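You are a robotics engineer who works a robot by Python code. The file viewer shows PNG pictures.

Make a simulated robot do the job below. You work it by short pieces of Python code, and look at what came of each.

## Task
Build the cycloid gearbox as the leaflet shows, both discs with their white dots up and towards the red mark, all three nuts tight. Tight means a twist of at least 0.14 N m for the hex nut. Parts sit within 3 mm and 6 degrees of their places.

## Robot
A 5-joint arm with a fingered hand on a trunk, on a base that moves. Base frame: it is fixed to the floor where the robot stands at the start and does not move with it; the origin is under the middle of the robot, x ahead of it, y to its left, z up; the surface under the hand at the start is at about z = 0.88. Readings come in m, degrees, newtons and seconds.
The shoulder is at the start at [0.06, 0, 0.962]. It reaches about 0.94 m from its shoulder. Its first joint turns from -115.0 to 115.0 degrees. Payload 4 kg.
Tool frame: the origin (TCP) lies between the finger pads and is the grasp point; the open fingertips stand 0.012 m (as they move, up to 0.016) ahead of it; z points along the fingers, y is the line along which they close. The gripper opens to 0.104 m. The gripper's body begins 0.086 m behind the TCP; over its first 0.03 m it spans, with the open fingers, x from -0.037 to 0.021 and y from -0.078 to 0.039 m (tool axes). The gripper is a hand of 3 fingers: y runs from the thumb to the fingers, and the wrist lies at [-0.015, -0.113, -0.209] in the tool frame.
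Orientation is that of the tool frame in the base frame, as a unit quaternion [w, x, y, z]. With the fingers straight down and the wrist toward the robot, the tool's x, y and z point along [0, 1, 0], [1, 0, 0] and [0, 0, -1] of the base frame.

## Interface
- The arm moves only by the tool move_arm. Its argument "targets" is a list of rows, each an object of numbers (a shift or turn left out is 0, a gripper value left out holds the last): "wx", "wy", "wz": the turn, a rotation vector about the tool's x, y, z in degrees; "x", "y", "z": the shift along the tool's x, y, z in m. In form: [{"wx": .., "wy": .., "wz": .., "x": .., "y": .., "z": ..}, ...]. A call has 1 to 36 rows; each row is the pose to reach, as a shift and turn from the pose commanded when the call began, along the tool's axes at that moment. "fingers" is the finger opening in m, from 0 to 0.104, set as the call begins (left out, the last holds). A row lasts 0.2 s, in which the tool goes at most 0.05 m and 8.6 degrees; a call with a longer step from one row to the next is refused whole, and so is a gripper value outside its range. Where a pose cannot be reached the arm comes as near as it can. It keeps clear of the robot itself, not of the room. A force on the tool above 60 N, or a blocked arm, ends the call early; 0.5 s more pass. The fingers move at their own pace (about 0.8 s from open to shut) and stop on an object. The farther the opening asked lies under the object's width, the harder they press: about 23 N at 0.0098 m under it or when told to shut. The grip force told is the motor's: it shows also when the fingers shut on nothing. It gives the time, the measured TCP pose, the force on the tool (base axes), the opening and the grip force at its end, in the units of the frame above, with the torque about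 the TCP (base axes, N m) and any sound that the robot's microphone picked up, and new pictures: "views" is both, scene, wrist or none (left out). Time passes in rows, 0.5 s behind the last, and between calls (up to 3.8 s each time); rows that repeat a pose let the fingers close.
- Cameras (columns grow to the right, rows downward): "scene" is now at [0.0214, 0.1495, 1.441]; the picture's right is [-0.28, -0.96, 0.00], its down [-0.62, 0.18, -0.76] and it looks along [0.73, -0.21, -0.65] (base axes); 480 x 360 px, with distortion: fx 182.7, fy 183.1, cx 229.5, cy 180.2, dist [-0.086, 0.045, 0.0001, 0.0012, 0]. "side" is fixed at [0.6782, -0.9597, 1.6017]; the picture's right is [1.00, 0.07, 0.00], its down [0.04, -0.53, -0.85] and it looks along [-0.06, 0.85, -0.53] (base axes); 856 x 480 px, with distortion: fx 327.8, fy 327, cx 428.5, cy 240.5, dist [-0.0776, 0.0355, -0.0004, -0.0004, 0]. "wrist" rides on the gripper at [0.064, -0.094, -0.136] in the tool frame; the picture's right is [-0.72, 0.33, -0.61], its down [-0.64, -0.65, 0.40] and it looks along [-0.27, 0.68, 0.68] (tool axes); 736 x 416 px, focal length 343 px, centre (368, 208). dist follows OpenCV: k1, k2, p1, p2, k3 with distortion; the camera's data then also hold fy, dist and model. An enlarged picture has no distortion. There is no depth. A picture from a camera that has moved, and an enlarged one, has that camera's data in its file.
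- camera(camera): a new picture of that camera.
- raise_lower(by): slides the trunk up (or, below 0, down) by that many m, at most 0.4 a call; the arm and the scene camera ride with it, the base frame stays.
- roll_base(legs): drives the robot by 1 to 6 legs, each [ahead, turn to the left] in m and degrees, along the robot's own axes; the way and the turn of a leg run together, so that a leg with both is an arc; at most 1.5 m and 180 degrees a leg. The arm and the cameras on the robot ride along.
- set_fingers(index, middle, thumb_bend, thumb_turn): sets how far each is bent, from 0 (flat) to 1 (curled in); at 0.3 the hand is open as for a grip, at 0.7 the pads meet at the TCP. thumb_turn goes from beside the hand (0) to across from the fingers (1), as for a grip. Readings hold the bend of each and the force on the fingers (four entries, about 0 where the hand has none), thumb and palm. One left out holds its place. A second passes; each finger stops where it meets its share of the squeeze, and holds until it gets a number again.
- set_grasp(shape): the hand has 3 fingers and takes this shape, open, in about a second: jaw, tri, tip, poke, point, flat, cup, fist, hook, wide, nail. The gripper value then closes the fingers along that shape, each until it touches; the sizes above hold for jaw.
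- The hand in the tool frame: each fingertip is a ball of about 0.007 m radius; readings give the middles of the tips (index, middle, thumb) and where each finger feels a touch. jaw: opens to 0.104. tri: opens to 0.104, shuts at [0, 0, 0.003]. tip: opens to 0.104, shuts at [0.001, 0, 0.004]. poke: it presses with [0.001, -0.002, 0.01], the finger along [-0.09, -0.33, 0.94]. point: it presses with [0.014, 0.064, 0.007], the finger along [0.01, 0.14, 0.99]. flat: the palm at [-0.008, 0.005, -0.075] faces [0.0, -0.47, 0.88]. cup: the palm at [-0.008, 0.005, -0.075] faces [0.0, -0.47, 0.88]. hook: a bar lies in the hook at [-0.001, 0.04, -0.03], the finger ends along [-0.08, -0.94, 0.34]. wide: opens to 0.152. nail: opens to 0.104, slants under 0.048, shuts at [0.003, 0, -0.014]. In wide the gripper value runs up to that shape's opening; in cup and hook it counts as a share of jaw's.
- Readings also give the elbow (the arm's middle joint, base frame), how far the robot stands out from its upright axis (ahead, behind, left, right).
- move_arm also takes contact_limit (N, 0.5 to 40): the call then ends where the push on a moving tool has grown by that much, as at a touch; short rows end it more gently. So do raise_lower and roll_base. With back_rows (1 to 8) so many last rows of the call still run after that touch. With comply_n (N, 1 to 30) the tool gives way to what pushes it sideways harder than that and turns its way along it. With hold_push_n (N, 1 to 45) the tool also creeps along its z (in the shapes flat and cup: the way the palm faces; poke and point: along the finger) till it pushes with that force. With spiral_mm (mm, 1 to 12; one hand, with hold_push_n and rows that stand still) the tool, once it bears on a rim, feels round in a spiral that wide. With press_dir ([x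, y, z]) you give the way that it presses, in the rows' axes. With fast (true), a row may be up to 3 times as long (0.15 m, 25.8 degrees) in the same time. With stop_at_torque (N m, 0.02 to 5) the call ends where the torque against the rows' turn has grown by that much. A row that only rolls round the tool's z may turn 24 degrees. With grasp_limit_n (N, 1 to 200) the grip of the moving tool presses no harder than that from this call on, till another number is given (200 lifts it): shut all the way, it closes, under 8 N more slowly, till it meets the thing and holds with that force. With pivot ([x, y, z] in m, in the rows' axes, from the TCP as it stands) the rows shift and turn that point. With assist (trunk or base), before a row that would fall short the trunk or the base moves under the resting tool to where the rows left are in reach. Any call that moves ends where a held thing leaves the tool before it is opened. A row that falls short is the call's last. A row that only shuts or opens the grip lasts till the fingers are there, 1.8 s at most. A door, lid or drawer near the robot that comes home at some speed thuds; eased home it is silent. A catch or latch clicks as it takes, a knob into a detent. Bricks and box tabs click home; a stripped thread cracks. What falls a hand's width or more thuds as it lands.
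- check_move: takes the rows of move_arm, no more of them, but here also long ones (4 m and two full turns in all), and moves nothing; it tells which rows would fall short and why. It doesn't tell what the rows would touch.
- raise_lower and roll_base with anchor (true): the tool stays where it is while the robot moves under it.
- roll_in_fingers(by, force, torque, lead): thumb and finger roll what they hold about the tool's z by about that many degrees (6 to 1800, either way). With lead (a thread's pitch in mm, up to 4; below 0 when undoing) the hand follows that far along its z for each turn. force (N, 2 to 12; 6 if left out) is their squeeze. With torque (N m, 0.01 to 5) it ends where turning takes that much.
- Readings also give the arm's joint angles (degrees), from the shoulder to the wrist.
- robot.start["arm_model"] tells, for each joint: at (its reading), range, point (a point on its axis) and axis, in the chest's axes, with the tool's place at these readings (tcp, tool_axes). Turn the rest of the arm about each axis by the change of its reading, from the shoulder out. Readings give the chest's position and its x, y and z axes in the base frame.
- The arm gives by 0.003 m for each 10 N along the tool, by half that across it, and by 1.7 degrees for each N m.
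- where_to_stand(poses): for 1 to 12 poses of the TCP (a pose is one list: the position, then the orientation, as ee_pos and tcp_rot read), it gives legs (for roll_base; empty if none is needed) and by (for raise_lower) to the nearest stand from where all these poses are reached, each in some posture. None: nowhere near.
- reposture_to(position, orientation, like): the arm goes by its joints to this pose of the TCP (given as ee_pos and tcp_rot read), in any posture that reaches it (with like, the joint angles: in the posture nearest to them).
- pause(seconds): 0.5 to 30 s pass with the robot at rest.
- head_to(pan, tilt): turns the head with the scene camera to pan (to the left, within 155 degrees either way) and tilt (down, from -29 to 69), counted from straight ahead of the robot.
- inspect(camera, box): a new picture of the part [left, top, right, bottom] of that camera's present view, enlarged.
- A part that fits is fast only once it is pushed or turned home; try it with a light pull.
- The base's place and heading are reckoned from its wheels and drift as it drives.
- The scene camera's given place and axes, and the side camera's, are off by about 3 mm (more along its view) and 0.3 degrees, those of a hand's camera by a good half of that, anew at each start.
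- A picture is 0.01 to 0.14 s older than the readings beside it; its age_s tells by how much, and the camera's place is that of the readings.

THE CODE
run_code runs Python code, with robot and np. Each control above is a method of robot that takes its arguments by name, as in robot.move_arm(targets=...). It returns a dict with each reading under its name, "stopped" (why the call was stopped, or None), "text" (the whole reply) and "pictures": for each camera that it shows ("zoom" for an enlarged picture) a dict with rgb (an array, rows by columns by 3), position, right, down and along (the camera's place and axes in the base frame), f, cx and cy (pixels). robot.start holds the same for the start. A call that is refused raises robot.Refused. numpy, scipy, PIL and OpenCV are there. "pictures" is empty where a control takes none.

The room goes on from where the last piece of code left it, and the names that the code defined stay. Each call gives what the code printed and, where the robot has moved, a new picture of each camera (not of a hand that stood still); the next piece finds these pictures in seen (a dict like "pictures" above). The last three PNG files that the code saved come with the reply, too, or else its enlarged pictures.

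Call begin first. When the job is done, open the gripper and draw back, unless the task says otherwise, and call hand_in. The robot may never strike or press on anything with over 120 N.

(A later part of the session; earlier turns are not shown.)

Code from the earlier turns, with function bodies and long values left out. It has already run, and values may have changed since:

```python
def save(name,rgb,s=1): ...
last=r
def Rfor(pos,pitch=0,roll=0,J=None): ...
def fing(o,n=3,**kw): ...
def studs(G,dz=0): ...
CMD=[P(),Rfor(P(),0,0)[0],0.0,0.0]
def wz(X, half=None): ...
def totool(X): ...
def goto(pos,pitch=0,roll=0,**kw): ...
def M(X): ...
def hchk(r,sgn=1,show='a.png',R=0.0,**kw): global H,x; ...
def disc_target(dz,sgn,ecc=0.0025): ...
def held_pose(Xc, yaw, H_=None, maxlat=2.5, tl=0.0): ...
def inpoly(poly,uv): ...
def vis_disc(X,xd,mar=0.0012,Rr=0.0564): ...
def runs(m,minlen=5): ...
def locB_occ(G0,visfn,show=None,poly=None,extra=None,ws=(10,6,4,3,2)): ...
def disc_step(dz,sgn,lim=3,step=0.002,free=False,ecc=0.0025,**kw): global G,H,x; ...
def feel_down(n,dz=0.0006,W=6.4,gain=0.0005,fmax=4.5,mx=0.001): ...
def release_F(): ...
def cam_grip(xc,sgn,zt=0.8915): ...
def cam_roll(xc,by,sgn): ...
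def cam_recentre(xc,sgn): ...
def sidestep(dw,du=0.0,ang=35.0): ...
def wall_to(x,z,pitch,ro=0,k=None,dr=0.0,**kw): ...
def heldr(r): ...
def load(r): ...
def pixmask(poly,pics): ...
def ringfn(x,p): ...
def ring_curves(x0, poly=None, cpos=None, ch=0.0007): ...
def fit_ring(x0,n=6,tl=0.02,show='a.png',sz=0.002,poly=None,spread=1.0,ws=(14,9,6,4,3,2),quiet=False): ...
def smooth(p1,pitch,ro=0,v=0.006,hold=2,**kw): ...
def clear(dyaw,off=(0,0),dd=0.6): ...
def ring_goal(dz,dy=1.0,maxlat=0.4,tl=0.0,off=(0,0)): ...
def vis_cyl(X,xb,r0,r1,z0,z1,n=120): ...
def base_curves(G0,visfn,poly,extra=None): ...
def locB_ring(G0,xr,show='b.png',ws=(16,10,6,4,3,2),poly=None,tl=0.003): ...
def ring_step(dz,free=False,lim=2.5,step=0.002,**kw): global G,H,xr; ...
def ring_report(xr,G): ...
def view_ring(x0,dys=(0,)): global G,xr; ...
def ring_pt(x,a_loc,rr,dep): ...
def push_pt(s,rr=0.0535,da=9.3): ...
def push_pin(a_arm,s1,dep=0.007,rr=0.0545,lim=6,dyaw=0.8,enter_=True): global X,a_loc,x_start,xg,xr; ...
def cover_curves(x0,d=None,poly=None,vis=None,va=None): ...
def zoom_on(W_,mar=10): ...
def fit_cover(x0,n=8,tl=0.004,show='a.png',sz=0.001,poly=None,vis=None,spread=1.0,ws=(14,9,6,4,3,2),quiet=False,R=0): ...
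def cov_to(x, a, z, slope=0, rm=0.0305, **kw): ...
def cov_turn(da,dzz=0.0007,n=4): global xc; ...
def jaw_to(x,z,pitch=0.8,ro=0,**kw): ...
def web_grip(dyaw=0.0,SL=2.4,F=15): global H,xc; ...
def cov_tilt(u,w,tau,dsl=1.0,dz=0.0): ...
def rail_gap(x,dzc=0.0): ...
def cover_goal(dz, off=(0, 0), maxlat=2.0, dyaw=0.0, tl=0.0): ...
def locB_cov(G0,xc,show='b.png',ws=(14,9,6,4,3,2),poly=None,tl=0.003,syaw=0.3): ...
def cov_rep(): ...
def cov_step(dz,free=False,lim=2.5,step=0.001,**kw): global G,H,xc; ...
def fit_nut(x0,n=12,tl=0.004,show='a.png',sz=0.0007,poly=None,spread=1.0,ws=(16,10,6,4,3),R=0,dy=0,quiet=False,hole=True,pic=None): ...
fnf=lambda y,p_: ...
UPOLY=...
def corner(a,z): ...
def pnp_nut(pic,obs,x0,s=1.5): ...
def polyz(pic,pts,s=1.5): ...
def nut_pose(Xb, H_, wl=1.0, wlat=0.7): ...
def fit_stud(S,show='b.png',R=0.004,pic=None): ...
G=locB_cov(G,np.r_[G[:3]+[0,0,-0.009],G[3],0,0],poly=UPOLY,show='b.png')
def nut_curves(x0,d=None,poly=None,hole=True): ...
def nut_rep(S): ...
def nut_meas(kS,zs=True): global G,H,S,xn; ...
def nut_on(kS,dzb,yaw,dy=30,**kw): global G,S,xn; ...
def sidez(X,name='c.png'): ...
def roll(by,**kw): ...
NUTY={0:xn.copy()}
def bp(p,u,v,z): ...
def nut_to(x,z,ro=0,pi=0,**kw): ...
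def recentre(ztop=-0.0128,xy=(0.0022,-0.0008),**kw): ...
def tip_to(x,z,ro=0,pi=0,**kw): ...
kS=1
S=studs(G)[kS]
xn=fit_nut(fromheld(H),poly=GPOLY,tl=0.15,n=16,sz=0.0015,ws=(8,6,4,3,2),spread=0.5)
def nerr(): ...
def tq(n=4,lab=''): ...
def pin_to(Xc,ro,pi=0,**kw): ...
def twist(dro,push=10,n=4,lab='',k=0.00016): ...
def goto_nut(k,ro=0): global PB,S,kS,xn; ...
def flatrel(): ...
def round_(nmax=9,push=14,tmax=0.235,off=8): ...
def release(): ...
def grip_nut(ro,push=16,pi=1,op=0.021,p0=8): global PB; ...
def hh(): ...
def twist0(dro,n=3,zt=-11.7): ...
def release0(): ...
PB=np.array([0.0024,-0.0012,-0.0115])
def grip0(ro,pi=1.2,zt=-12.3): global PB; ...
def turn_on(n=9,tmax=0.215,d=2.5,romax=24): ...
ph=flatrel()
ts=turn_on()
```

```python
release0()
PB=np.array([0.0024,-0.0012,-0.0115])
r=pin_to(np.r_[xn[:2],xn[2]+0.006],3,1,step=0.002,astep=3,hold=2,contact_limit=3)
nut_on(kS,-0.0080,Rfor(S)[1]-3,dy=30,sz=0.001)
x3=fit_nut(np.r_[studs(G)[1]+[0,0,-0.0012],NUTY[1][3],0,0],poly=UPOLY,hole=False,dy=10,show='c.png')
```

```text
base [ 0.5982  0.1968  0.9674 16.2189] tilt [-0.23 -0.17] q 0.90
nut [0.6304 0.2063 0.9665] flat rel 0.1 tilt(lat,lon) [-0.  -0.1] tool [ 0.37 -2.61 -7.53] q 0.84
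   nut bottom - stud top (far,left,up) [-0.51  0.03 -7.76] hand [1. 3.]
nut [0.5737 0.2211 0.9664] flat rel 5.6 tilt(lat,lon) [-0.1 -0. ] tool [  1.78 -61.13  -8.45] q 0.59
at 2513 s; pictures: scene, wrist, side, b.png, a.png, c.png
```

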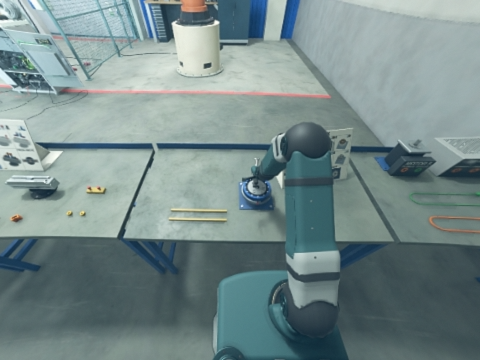

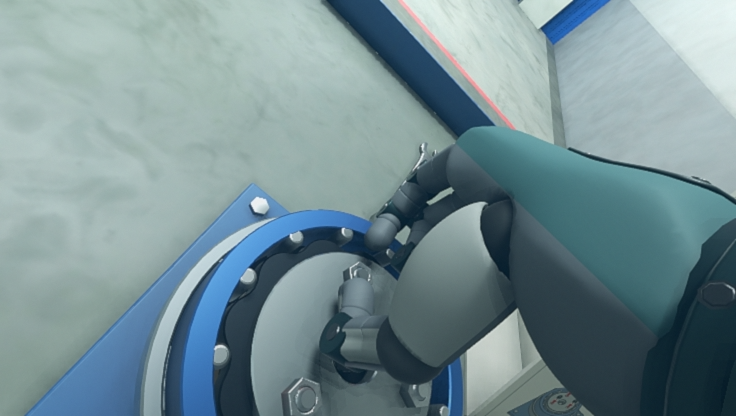

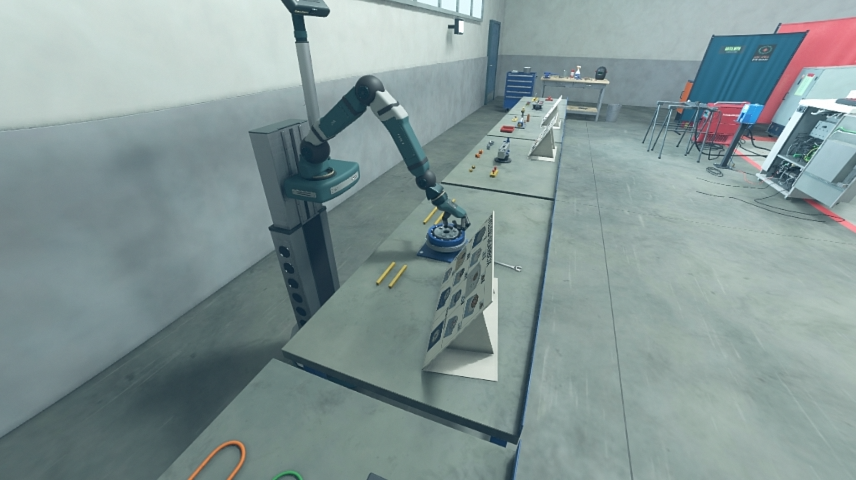

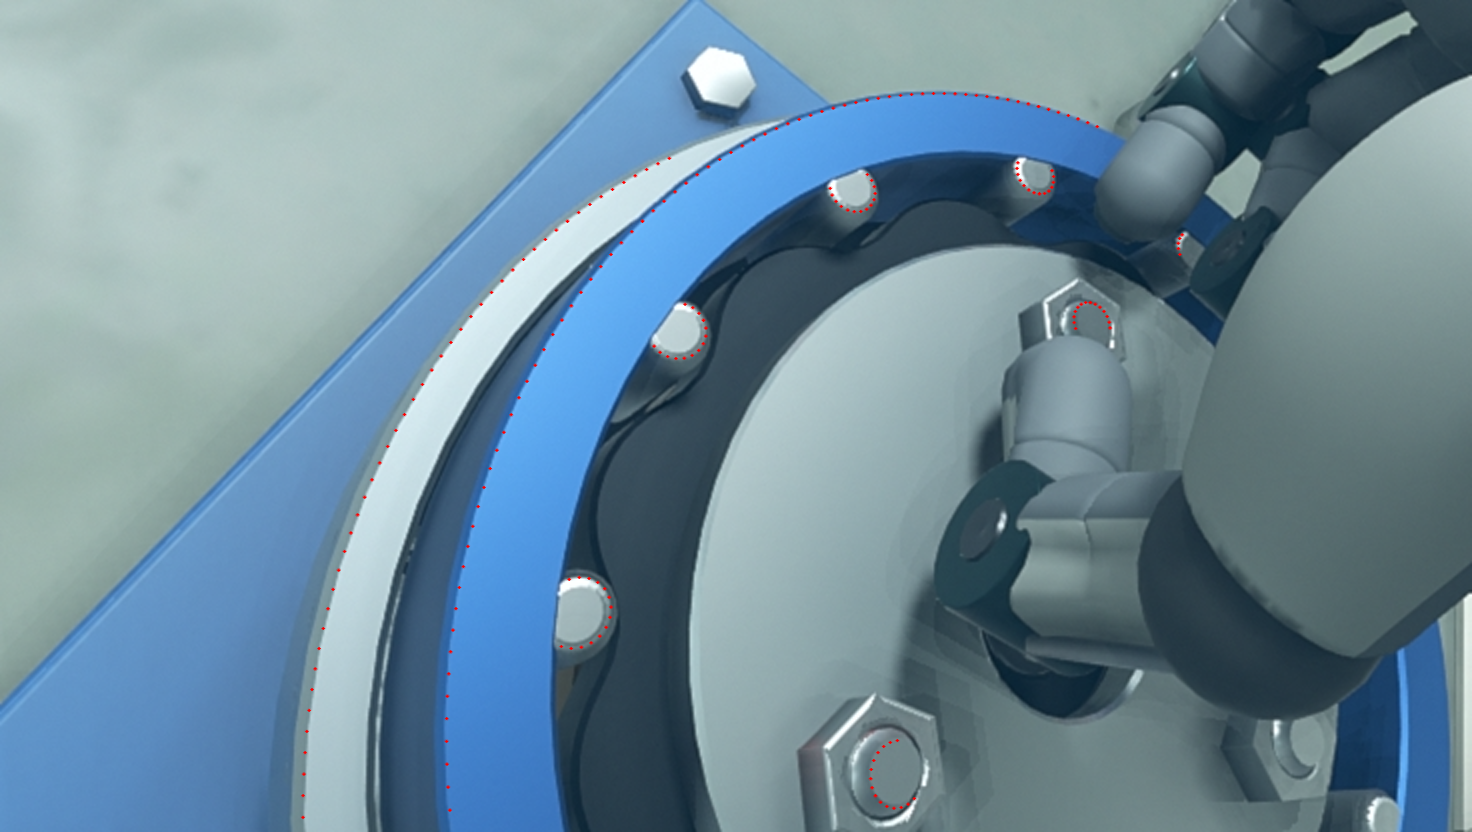

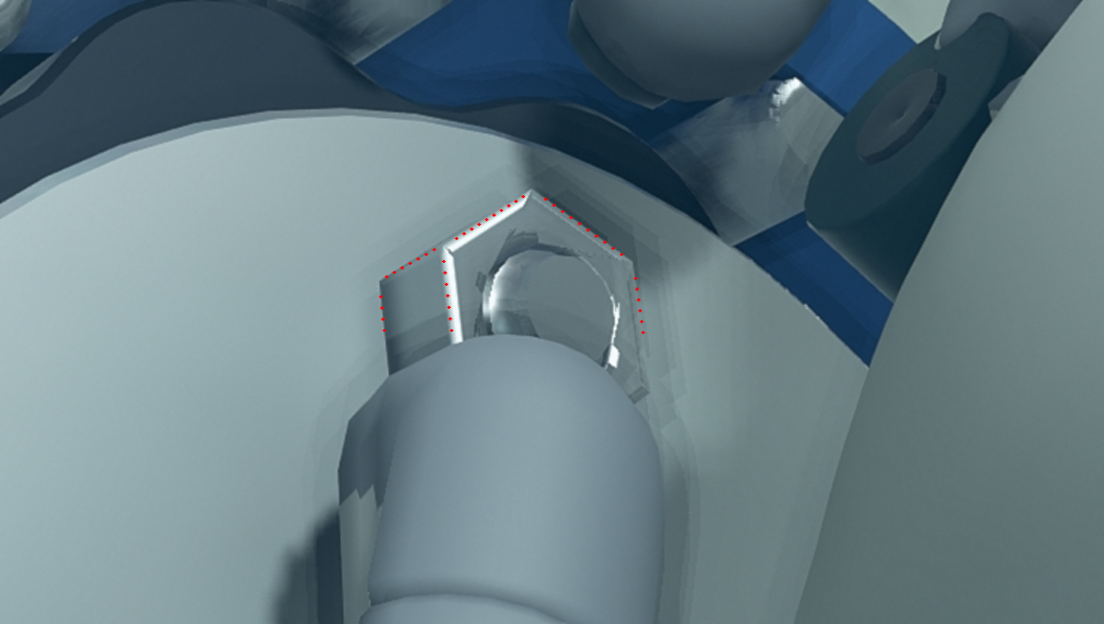

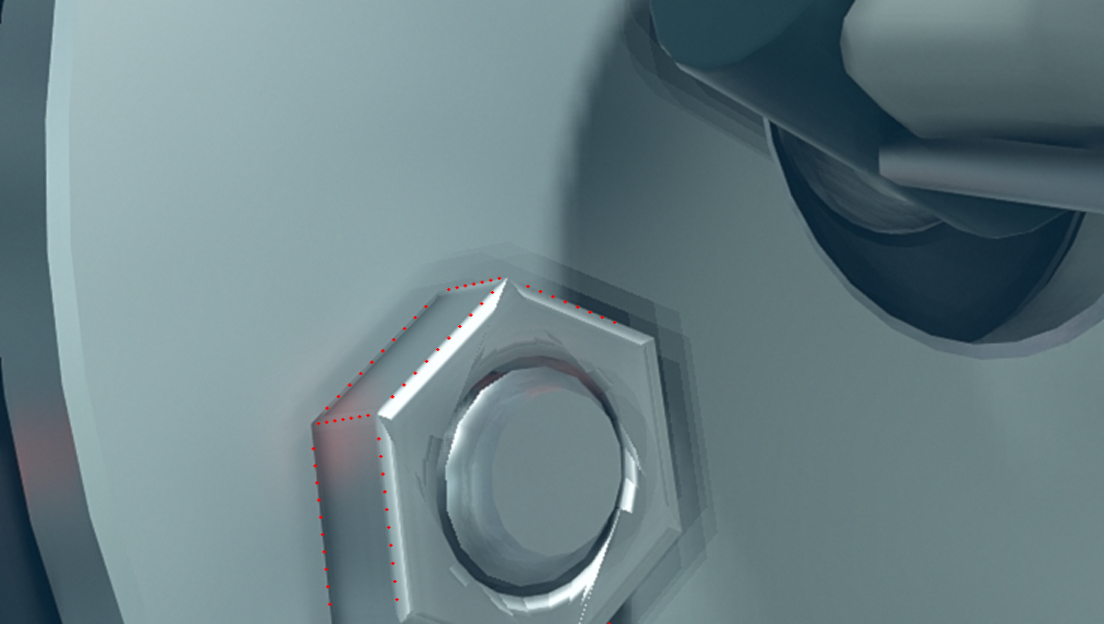

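```python
def hh(q=False):
    G1=locB_cov(G,np.r_[G[:3]+[0,0,-0.009],G[3],0,0],poly=UPOLY,show=None,ws=(14,9,6,4,3,2));G1[3]=G[3]
    t=totool(studs(G1)[kS]+[0,0,-0.0012])*1e3;print('   nut top in tool',t.round(1));return t
def grip1(ro,pi=1.0,zt=-11.7,xt=2.5,yt=-1.0):
    global PB
    PB=np.array([xt,yt,zt])*1e-3
    r=pin_to(np.r_[xn[:2],xn[2]+0.004],ro,pi,step=0.002,astep=3,hold=2,contact_limit=3,fingers=0.021)
    for k in range(5):
        nut_on(kS,-0.0080,xn[3],dy=0,sz=0.001)
        X=np.r_[xn[:2],0.5*(xn[2]+S[2]-0.0012)];e=X-(CMD[0]+CMD[1]@PB);print('  err',(e*1e3).round(2))
        if np.abs(e[:2]).max()<0.0007 and abs(e[2])<0.0004: break
        d=e*[0.7,0.7,0.65 if e[2]<0 else 1]
        r=goto(CMD[0]+d,pi,ro,step=0.0007,hold=2,gain=0,quiet=True,contact_limit=2)
    tq(1,'set')
    for g in (4,10,200):
        r=fing(0.0,8 if g==4 else 4,grasp_limit_n=g)
        dF=np.linalg.norm(np.array(r['wrist_force'])-np.array(r['mean force']));T=np.array(r['torque'])
        print('   g',g,'op',r['opening'],'F',r['mean force'],'dF %.1f'%dF,'T',T,'ff',r['finger forces'][0],r['finger forces'][4],'touch',r.get('touch'))
        if dF>4 or np.abs(T[:2]).max()>0.16: print('chatter');release0();return False
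    t=hh();PB=np.array([xt*1e-3,-0.0012,t[2]*1e-3]);return True
ph=flatrel();ok=grip1(-(ph-6)/0.84)
if ok: ts=turn_on()
sidez(S)
save('a.png',wz(xn[:3],62)['rgb'],1.5)
```

```text
base [ 0.5985  0.1967  0.9672 16.3573] tilt [-0.26 -0.17] q 0.90
nut [0.6309 0.2062 0.966 ] flat rel -0.1 tilt(lat,lon) [-0. -0.] tool [ 2.13 -0.5  -7.28] q 0.96
   nut bottom - stud top (far,left,up) [-0.34  0.02 -8.  ] hand [1. 7.]
  err [ 0.53 -0.19 -4.43]
base [ 0.5988  0.1973  0.9679 16.3395] tilt [-0.2 -0.2] q 0.91
nut [0.6312 0.2068 0.9666] flat rel 0.2 tilt(lat,lon) [ 0.  -0.1] tool [  3.14  -0.78 -10.71] q 0.94
   nut bottom - stud top (far,left,up) [-0.31  0.07 -8.04] hand [1. 7.]
  err [ 0.43  0.62 -0.92]
base [ 0.5988  0.1967  0.9675 16.3338] tilt [-0.24 -0.16] q 0.89
nut [0.6312 0.2062 0.9661] flat rel -0.2 tilt(lat,lon) [ 0. -0.] tool [  2.08  -0.67 -10.83] q 0.95
   nut bottom - stud top (far,left,up) [-0.22  0.04 -8.18] hand [1. 7.]
  err [ 0.22 -0.43 -0.81]
base [ 0.5979  0.1965  0.968  16.3266] tilt [-0.24 -0.18] q 0.91
nut [0.6304 0.206  0.9665] flat rel -0.5 tilt(lat,lon) [ 0. -0.] tool [  1.93  -1.63 -11.8 ] q 0.79
   nut bottom - stud top (far,left,up) [-0.19  0.01 -8.24] hand [1. 7.]
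  err [-0.77 -0.37  0.17]
base [ 0.5985  0.197   0.9674 16.3233] tilt [-0.24 -0.18] q 0.92
nut [0.6309 0.2065 0.966 ] flat rel -0.2 tilt(lat,lon) [ 0. -0.] tool [  2.88  -0.86 -11.08] q 0.97
   nut bottom - stud top (far,left,up) [-0.25  0.02 -8.15] hand [1. 7.]
  err [ 0.27  0.36 -0.52]
set ro 7.0 Tz 0.010 T(far,left) [-0.  0.] F(far,left,up) [ 0.  -0.3 -0.1] z 0.9538 op 0.0211 ff 0.0 0.0 tips [[3.1, 18.2, -12.7], [1.7, -19.1, -14.9]] touch []
   g 4 op 0.0083 F [-1.02, -0.51, 1.03] dF 0.8 T [-0.01 -0.07  0.02] ff 4.1 6.2 touch [[0.0007, 0.0048, -0.008], None, [0.0024, -0.0078, -0.0109]]
   g 10 op 0.008 F [-2.12, -0.94, 1.82] dF 1.4 T [ 0.04 -0.03  0.04] ff 9.4 11.2 touch [[-0.0013, 0.0047, -0.0077], None, [0.0035, -0.0076, -0.0099]]
   g 200 op 0.0067 F [-1.86, -1.97, 2.28] dF 1.0 T [ 0.03 -0.06  0.09] ff 20.3 21.6 touch [[-0.0018, 0.0042, -0.0067], None, [0.0024, -0.0089, -0.0092]]
base [ 0.5982  0.1971  0.9665 16.268 ] tilt [-0.22 -0.15] q 0.92
   nut top in tool [  2.6  -1.1 -10.7]
 ro 9.5 Tz 0.088 T(far,left) [-0.02 -0.06] F(far,left,up) [-0.7 -5.2  2.3] z 0.9540 op 0.0065 ff 21.5 21.6 tips [[3.1, 9.9, -12.8], [2.3, -13.9, -14.8]] touch [[-1.0, 4.8, -7.1], None, [2.8, -9.3, -9.2]]
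 ro 12.0 Tz 0.116 T(far,left) [-0.03 -0.01] F(far,left,up) [-0.3 -1.4  2.5] z 0.9541 op 0.0064 ff 22.1 23.1 tips [[3.1, 9.9, -12.8], [2.3, -13.9, -14.8]] touch [[-1.2, 4.7, -6.3], None, [2.5, -9.2, -9.4]]
 ro 14.5 Tz 0.168 T(far,left) [-0.03 -0.01] F(far,left,up) [-0.3 -1.5  2.7] z 0.9542 op 0.0064 ff 22.2 24.0 tips [[3.1, 9.9, -12.8], [1.9, -14.5, -15.4]] touch [[-0.8, 5.0, -6.5], None, [3.1, -8.9, -8.8]]
 ro 17.0 Tz 0.187 T(far,left) [-0.04 -0.05] F(far,left,up) [-0.5 -3.   4.5] z 0.9556 op 0.0064 ff 23.4 26.0 tips [[3.1, 9.9, -12.8], [1.5, -13.8, -15.0]] touch [[-0.8, 4.6, -7.1], None, [2.4, -9.3, -7.9]]
 ro 19.5 Tz 0.188 T(far,left) [-0.03 -0.05] F(far,left,up) [ 1.4 -5.7  3.8] z 0.9555 op 0.0066 ff 23.6 23.0 tips [[3.1, 9.9, -12.8], [2.4, -13.8, -14.9]] touch [[0.2, 5.6, -6.7], None, [2.3, -9.1, -7.8]]
 ro 22.0 Tz 0.208 T(far,left) [-0.04 -0.06] F(far,left,up) [-0.7 -4.9  4.2] z 0.9556 op 0.0066 ff 23.6 25.6 tips [[3.1, 9.9, -12.8], [2.4, -13.8, -14.9]] touch [[0.2, 5.7, -6.8], None, [2.5, -9.5, -7.6]]
 ro 24.5 Tz 0.202 T(far,left) [-0.04 -0.05] F(far,left,up) [-0.6 -5.2  4.3] z 0.9555 op 0.0066 ff 23.8 25.5 tips [[3.1, 9.9, -12.8], [2.4, -13.8, -14.9]] touch [[0.4, 5.1, -7.6], None, [2.6, -9.2, -7.6]]
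at 2544 s; pictures: scene, wrist, side, b.png, c.png, a.png
```

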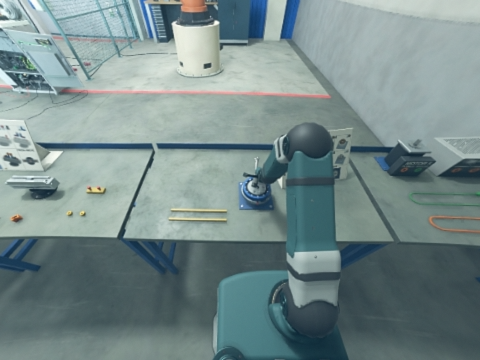

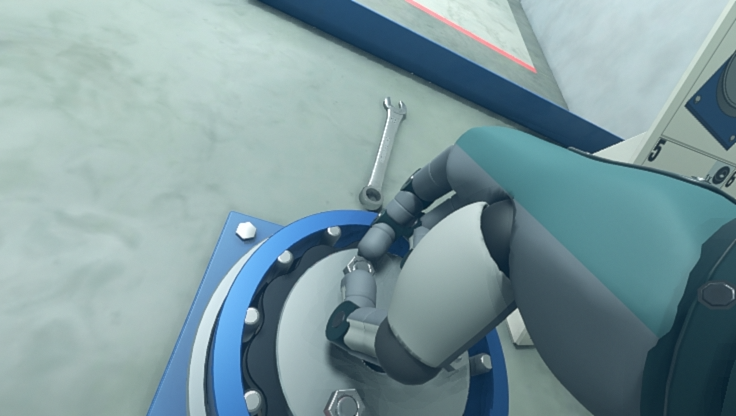

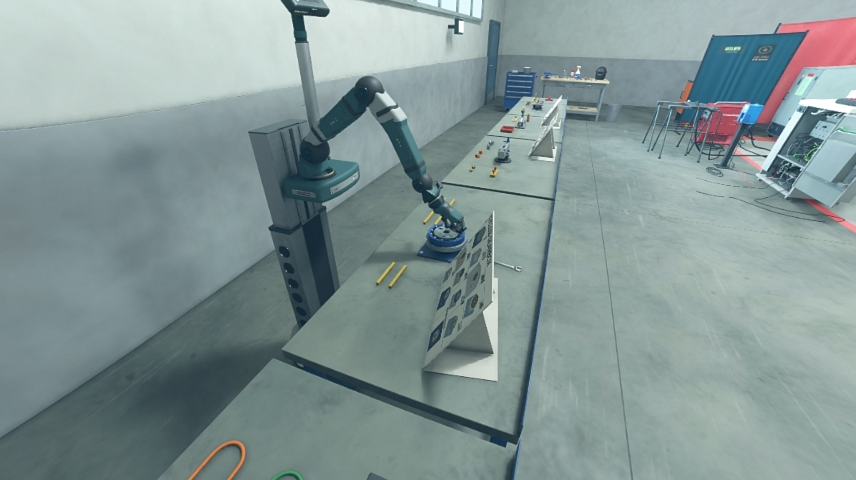

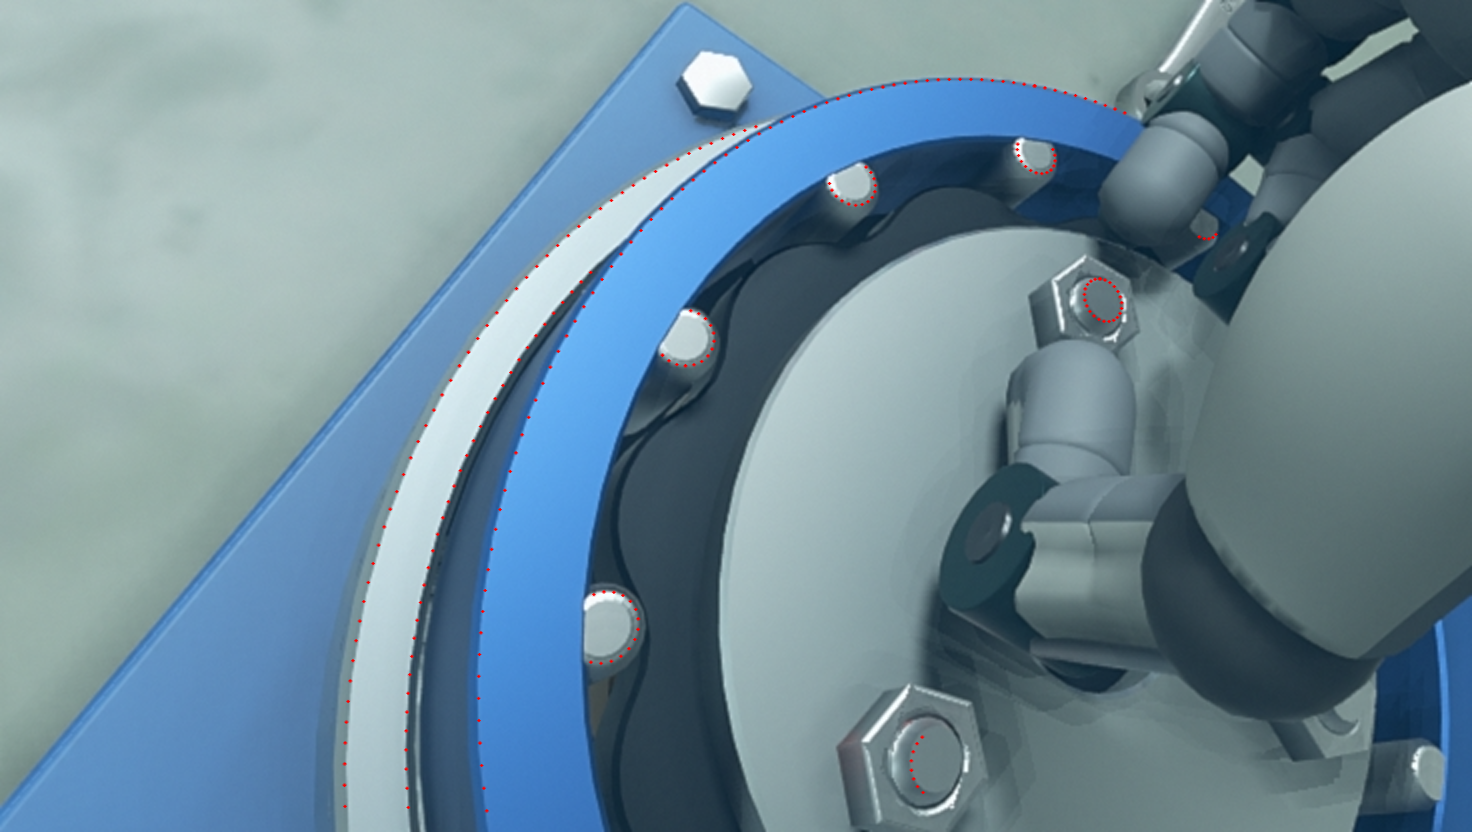

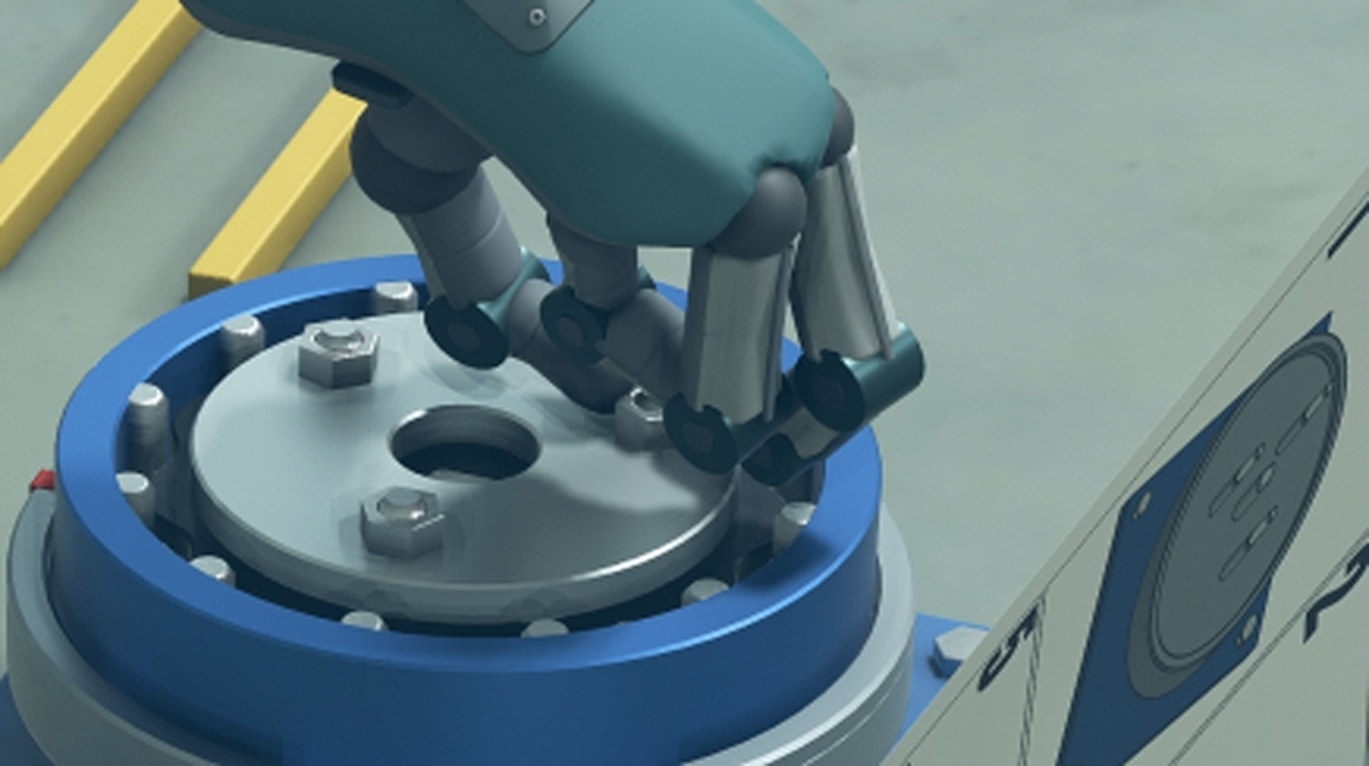

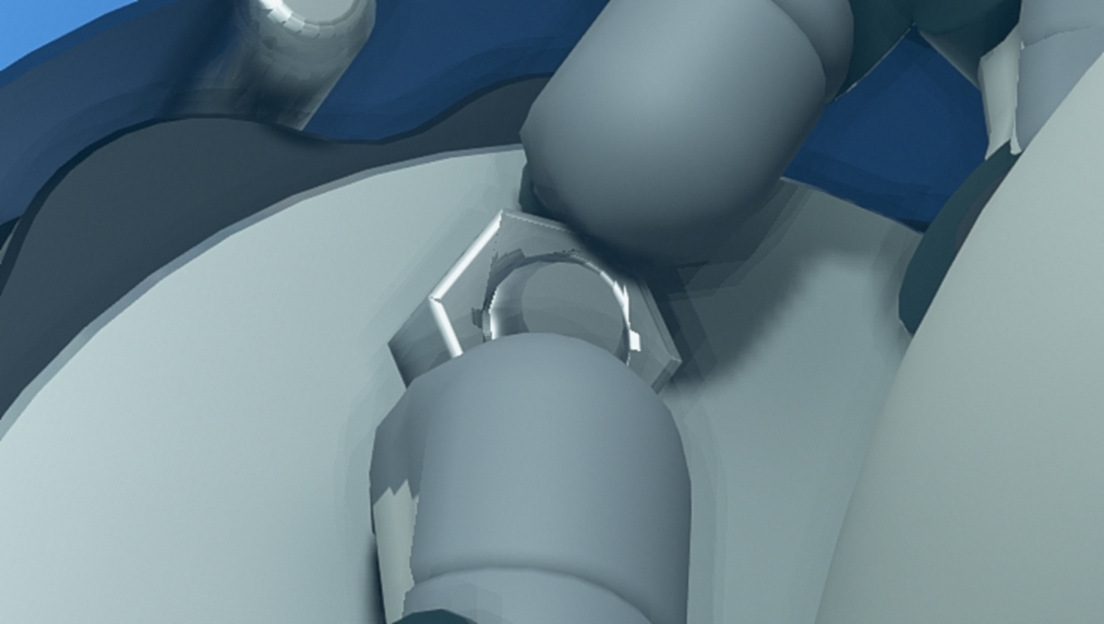

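```python
tq(8,'final')
release0()
PB=np.array([0.0024,-0.0012,-0.0115])
r=pin_to(np.r_[xn[:2],xn[2]+0.008],3,1,step=0.002,astep=3,hold=2,contact_limit=3)
nut_on(kS,-0.0080,Rfor(S)[1]-8,dy=20,sz=0.001);NUTY[0]=xn.copy()
goto_nut(2,0)
print(flatrel())
sidez(S)
```

```text
final ro 24.5 Tz 0.198 T(far,left) [-0.04 -0.05] F(far,left,up) [-0.6 -5.1  4.3] z 0.9555 op 0.0066 ff 23.3 25.1 tips [[3.1, 9.9, -12.8], [2.4, -13.8, -14.9]] touch [[-0.4, 4.9, -7.6], None, [2.9, -8.7, -8.0]]
base [ 0.6007  0.1973  0.9675 16.4875] tilt [-0.27 -0.21] q 0.88
nut [0.633  0.2068 0.9662] flat rel -2.5 tilt(lat,lon) [-0.  -0.1] tool [ 2.97  0.62 -3.56] q 0.98
   nut bottom - stud top (far,left,up) [-0.42  0.04 -8.14] hand [1. 3.]
base [ 0.6011  0.1949  0.967  16.5808] tilt [-0.37 -0.23] q 0.86
nut [0.5924 0.162  0.9661] flat rel -28.5 tilt(lat,lon) [-0.1 -0. ] tool [-0.1  -0.45  9.06] q 0.74
   nut bottom - stud top (far,left,up) [-0.54  0.01 -7.75] hand [1.  0.2]
base [ 0.6006  0.1966  0.9665 16.5444] tilt [-0.34 -0.28] q 0.89
nut [0.5918 0.164  0.9656] flat rel -28.6 tilt(lat,lon) [-0.1 -0. ] tool [ 4.09 -2.43 -3.02] q 0.83
   nut bottom - stud top (far,left,up) [-0.68  0.14 -7.72] hand [1. 0.]
31.44659060386264
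at 2556 s; pictures: scene, wrist, side, b.png, a.png, c.png
```

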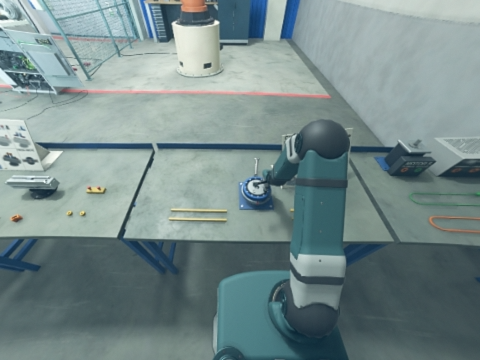

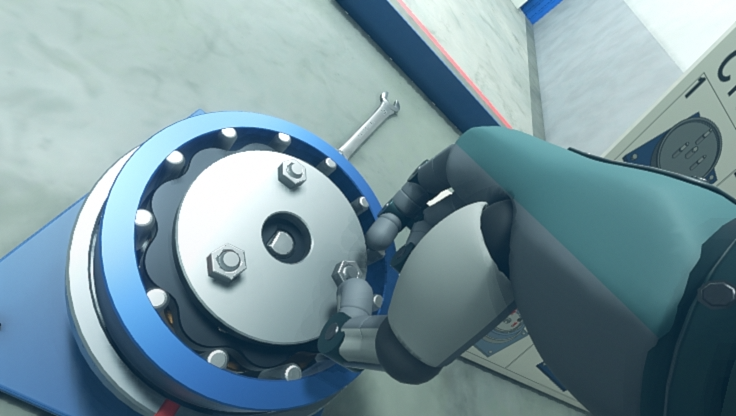

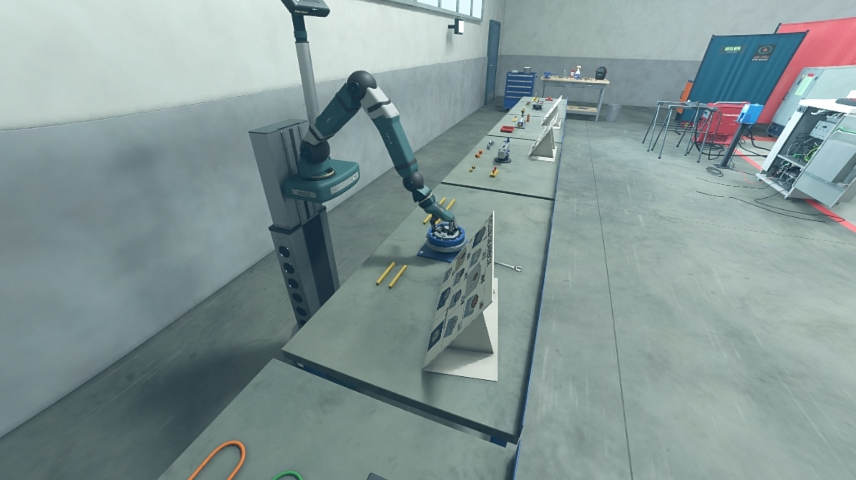

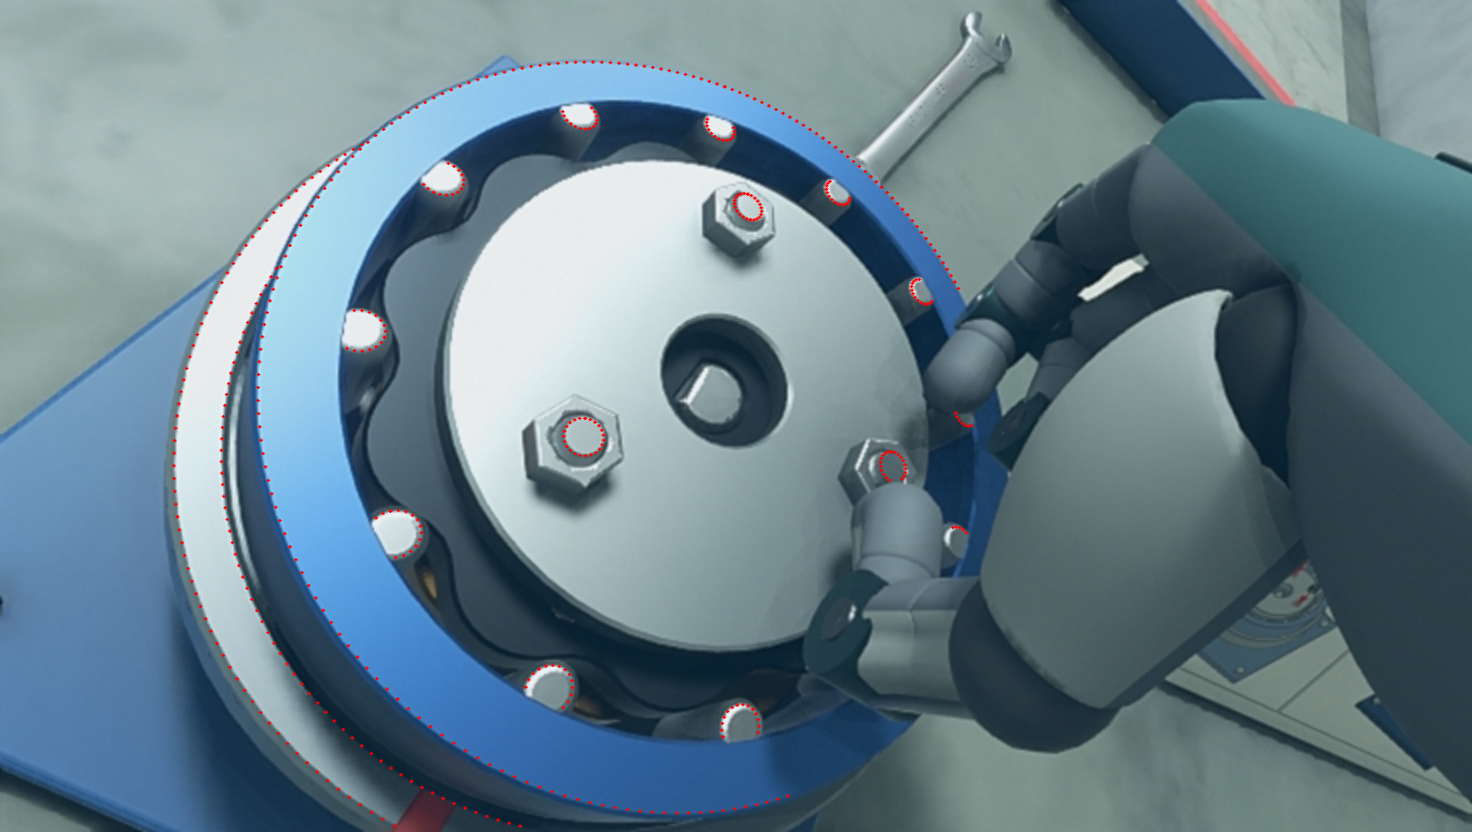

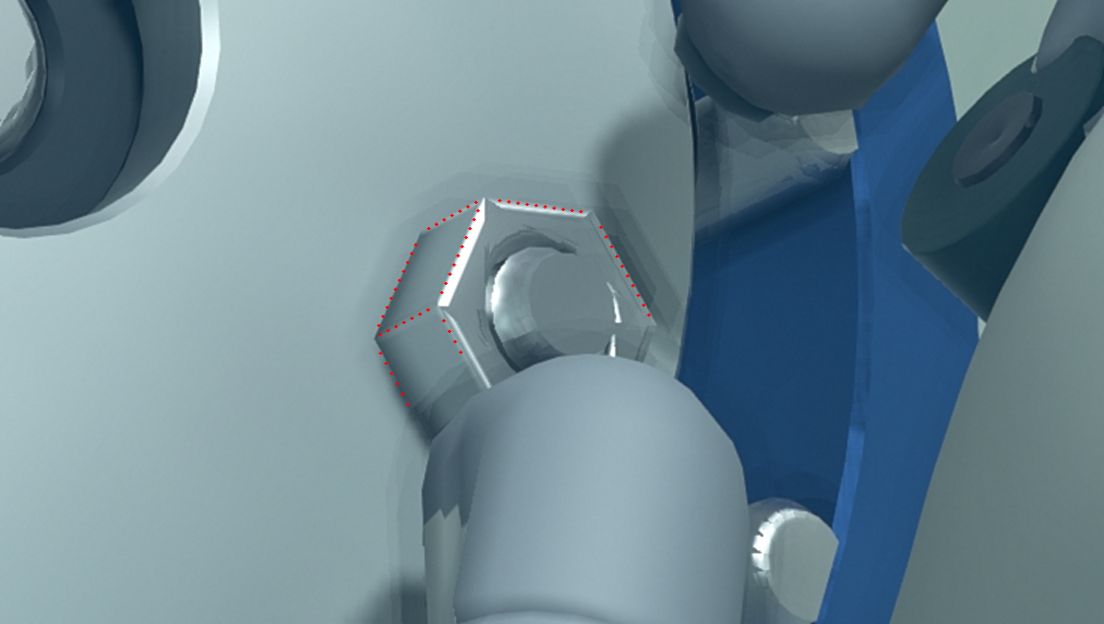

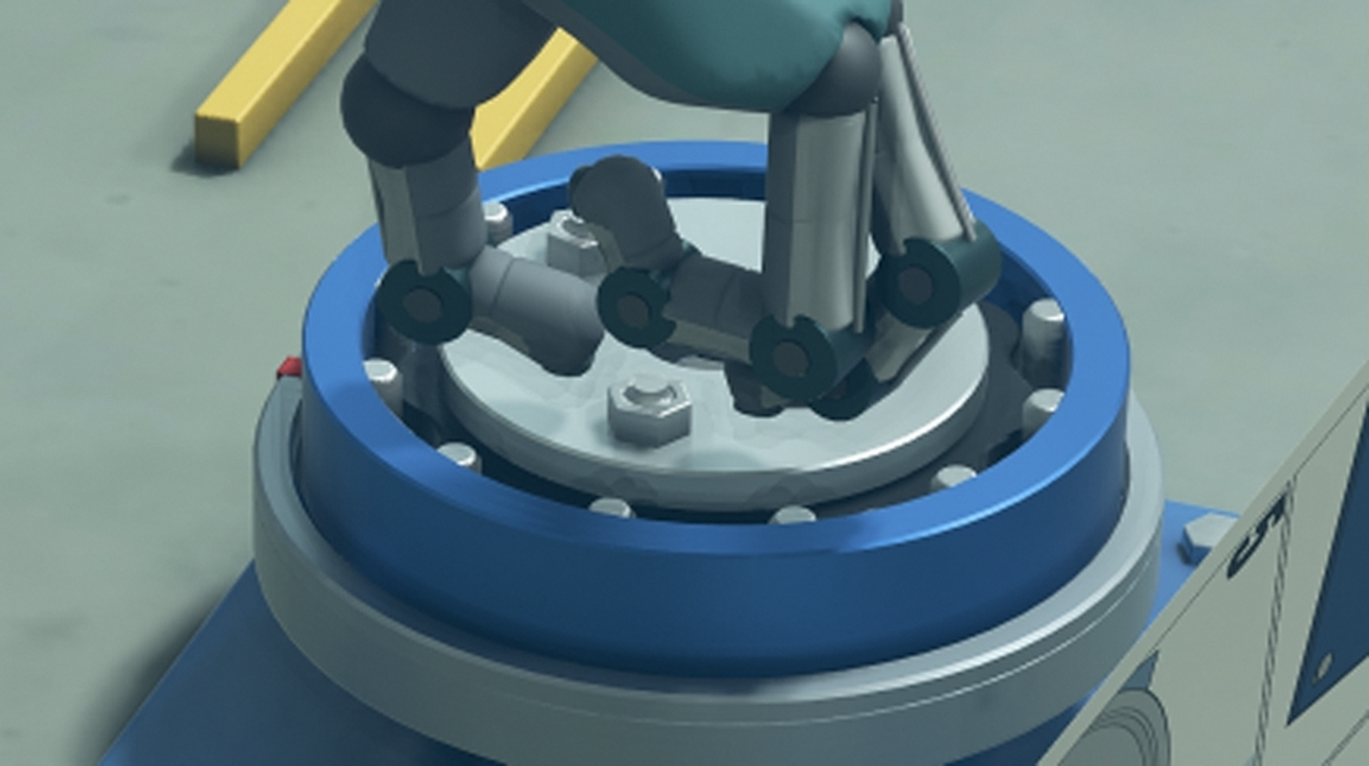

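```python
ph=flatrel();ok=grip1(-(ph-6)/0.85,pi=1.0,zt=-11.0,xt=2.8)
if ok: ts=turn_on(n=12,tmax=0.21,d=2.5)
sidez(S)
save('a.png',wz(xn[:3],62)['rgb'],1.5)
```

```text
base [ 0.6     0.1969  0.9671 16.4668] tilt [-0.25 -0.39] q 0.87
nut [0.5914 0.164  0.9657] flat rel -27.8 tilt(lat,lon) [0.1 0.1] tool [ 4.14 -1.21 -7.31] q 0.94
   nut bottom - stud top (far,left,up) [-0.4   0.03 -8.26] hand [  1.  -29.9]
  err [-0.42  0.08 -3.78]
base [ 0.6005  0.1977  0.9668 16.5924] tilt [-0.25 -0.41] q 0.87
nut [0.5921 0.1647 0.9653] flat rel -27.7 tilt(lat,lon) [0.1 0.1] tool [ 3.9  -0.24 -9.48] q 0.93
   nut bottom - stud top (far,left,up) [-0.24 -0.08 -8.33] hand [  1.  -29.9]
  err [ 0.57  0.68 -1.65]
base [ 0.6007  0.1975  0.9669 16.5421] tilt [-0.26 -0.39] q 0.87
nut [0.5922 0.1646 0.9655] flat rel -27.7 tilt(lat,lon) [0.1 0.1] tool [  3.05  -0.69 -10.46] q 0.91
   nut bottom - stud top (far,left,up) [-0.31  0.04 -8.26] hand [  1.  -29.9]
  err [ 0.27  0.11 -0.48]
base [ 0.6001  0.1978  0.967  16.5964] tilt [-0.29 -0.34] q 0.88
nut [0.5917 0.1648 0.9655] flat rel -27.6 tilt(lat,lon) [0.1 0.1] tool [  3.16  -1.31 -10.79] q 0.91
   nut bottom - stud top (far,left,up) [-0.14 -0.02 -8.39] hand [  1.  -29.9]
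  err [-0.36  0.22 -0.1 ]
set ro -29.9 Tz -0.021 T(far,left) [-0.   -0.04] F(far,left,up) [ 0.1 -0.5  1.4] z 0.9555 op 0.0213 ff 0.1 0.1 tips [[1.8, 17.8, -12.8], [1.7, -18.3, -14.4]] touch []
   g 4 op 0.0054 F [0.57, -0.04, 1.99] dF 1.3 T [-0.03  0.04  0.07] ff 4.7 4.2 touch [[0.0001, 0.0043, -0.0076], None, [0.0019, -0.0092, -0.0074]]
   g 10 op 0.0046 F [1.09, 1.0, 2.25] dF 1.1 T [0.   0.   0.06] ff 9.8 8.8 touch [[-0.0005, 0.0042, -0.0062], None, [0.0029, -0.0093, -0.0081]]
   g 200 op 0.0037 F [1.4, -0.05, 2.81] dF 0.9 T [0.02 0.03 0.03] ff 21.6 20.4 touch [[0.0006, 0.0036, -0.0067], None, [0.0019, -0.0085, -0.0069]]
base [ 0.5997  0.1968  0.9664 16.5642] tilt [-0.32 -0.36] q 0.85
   nut top in tool [  2.4  -1.6 -10.2]
 ro -27.4 Tz 0.082 T(far,left) [-0.02  0.02] F(far,left,up) [ 0.6 -5.2  3.7] z 0.9560 op 0.0034 ff 20.5 21.9 tips [[3.2, 7.9, -13.1], [2.6, -13.3, -14.9]] touch [[-0.6, 4.0, -6.7], None, [5.1, -9.9, -7.4]]
 ro -24.9 Tz 0.127 T(far,left) [-0.01  0.05] F(far,left,up) [-0.3  4.6  2.3] z 0.9560 op 0.0029 ff 21.7 21.1 tips [[3.2, 7.9, -13.1], [2.0, -12.7, -14.6]] touch [[0.9, 3.9, -7.4], None, [5.9, -9.6, -6.4]]
 ro -22.4 Tz 0.141 T(far,left) [0.   0.02] F(far,left,up) [1.9 4.8 2.2] z 0.9560 op 0.0033 ff 22.4 20.9 tips [[3.2, 7.9, -13.1], [2.0, -12.7, -14.6]] touch [[0.7, 4.1, -6.6], None, [4.4, -9.4, -6.8]]
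 ro -19.9 Tz 0.157 T(far,left) [-0.01 -0.01] F(far,left,up) [ 2.6 -0.9  2.6] z 0.9559 op 0.0033 ff 22.9 22.0 tips [[3.2, 7.9, -13.1], [2.0, -12.7, -14.6]] touch [[1.5, 4.1, -6.6], None, [5.6, -9.7, -7.2]]
 ro -17.4 Tz 0.138 T(far,left) [-0.01  0.02] F(far,left,up) [0.2 0.1 2.8] z 0.9557 op 0.0033 ff 21.5 22.6 tips [[3.2, 7.9, -13.1], [2.0, -12.7, -14.6]] touch [[1.8, 3.6, -6.5], None, [5.7, -10.3, -6.6]]
 ro -14.9 Tz 0.163 T(far,left) [-0.02  0.01] F(far,left,up) [-0.   0.1  2.7] z 0.9559 op 0.0033 ff 21.8 23.0 tips [[3.2, 7.9, -13.1], [2.0, -12.7, -14.6]] touch [[1.6, 5.2, -7.1], None, [6.3, -9.5, -6.9]]
 ro -12.4 Tz 0.149 T(far,left) [-0.02  0.01] F(far,left,up) [-0.1 -1.4  2.9] z 0.9558 op 0.0029 ff 22.3 23.6 tips [[3.2, 7.9, -13.1], [2.0, -12.7, -14.6]] touch [[1.3, 4.4, -7.3], None, [5.9, -9.9, -7.0]]
 ro -9.9 Tz 0.158 T(far,left) [-0.02  0.03] F(far,left,up) [ 0.1 -1.2  2.8] z 0.9558 op 0.0029 ff 22.8 24.1 tips [[3.2, 7.9, -13.1], [1.0, -13.2, -14.5]] touch [[1.1, 3.3, -6.7], None, [5.6, -10.6, -7.5]]
 ro -7.4 Tz 0.149 T(far,left) [-0.01 -0.01] F(far,left,up) [-0.1 -1.7  3.1] z 0.9546 op 0.003 ff 21.6 23.1 tips [[3.2, 7.9, -13.1], [1.0, -13.2, -14.5]] touch [[0.6, 3.3, -7.4], None, [5.0, -10.0, -7.2]]
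 ro -4.9 Tz 0.164 T(far,left) [-0.03  0.01] F(far,left,up) [-0.3 -3.3  3. ] z 0.9545 op 0.0029 ff 21.6 23.7 tips [[3.2, 7.9, -13.1], [1.0, -13.2, -14.5]] touch [[1.9, 4.8, -7.1], None, [5.7, -9.2, -6.6]]
 ro -2.4 Tz 0.127 T(far,left) [-0.06 -0.08] F(far,left,up) [ 1.7 -5.2  2.4] z 0.9555 op 0.0025 ff 22.3 21.7 tips [[4.2, 7.0, -13.3], [2.3, -12.6, -14.1]] touch [[2.4, 5.3, -6.3], None, [6.2, -10.1, -7.0]]
at 2600 s; pictures: scene, wrist, side, b.png, c.png, a.png
```

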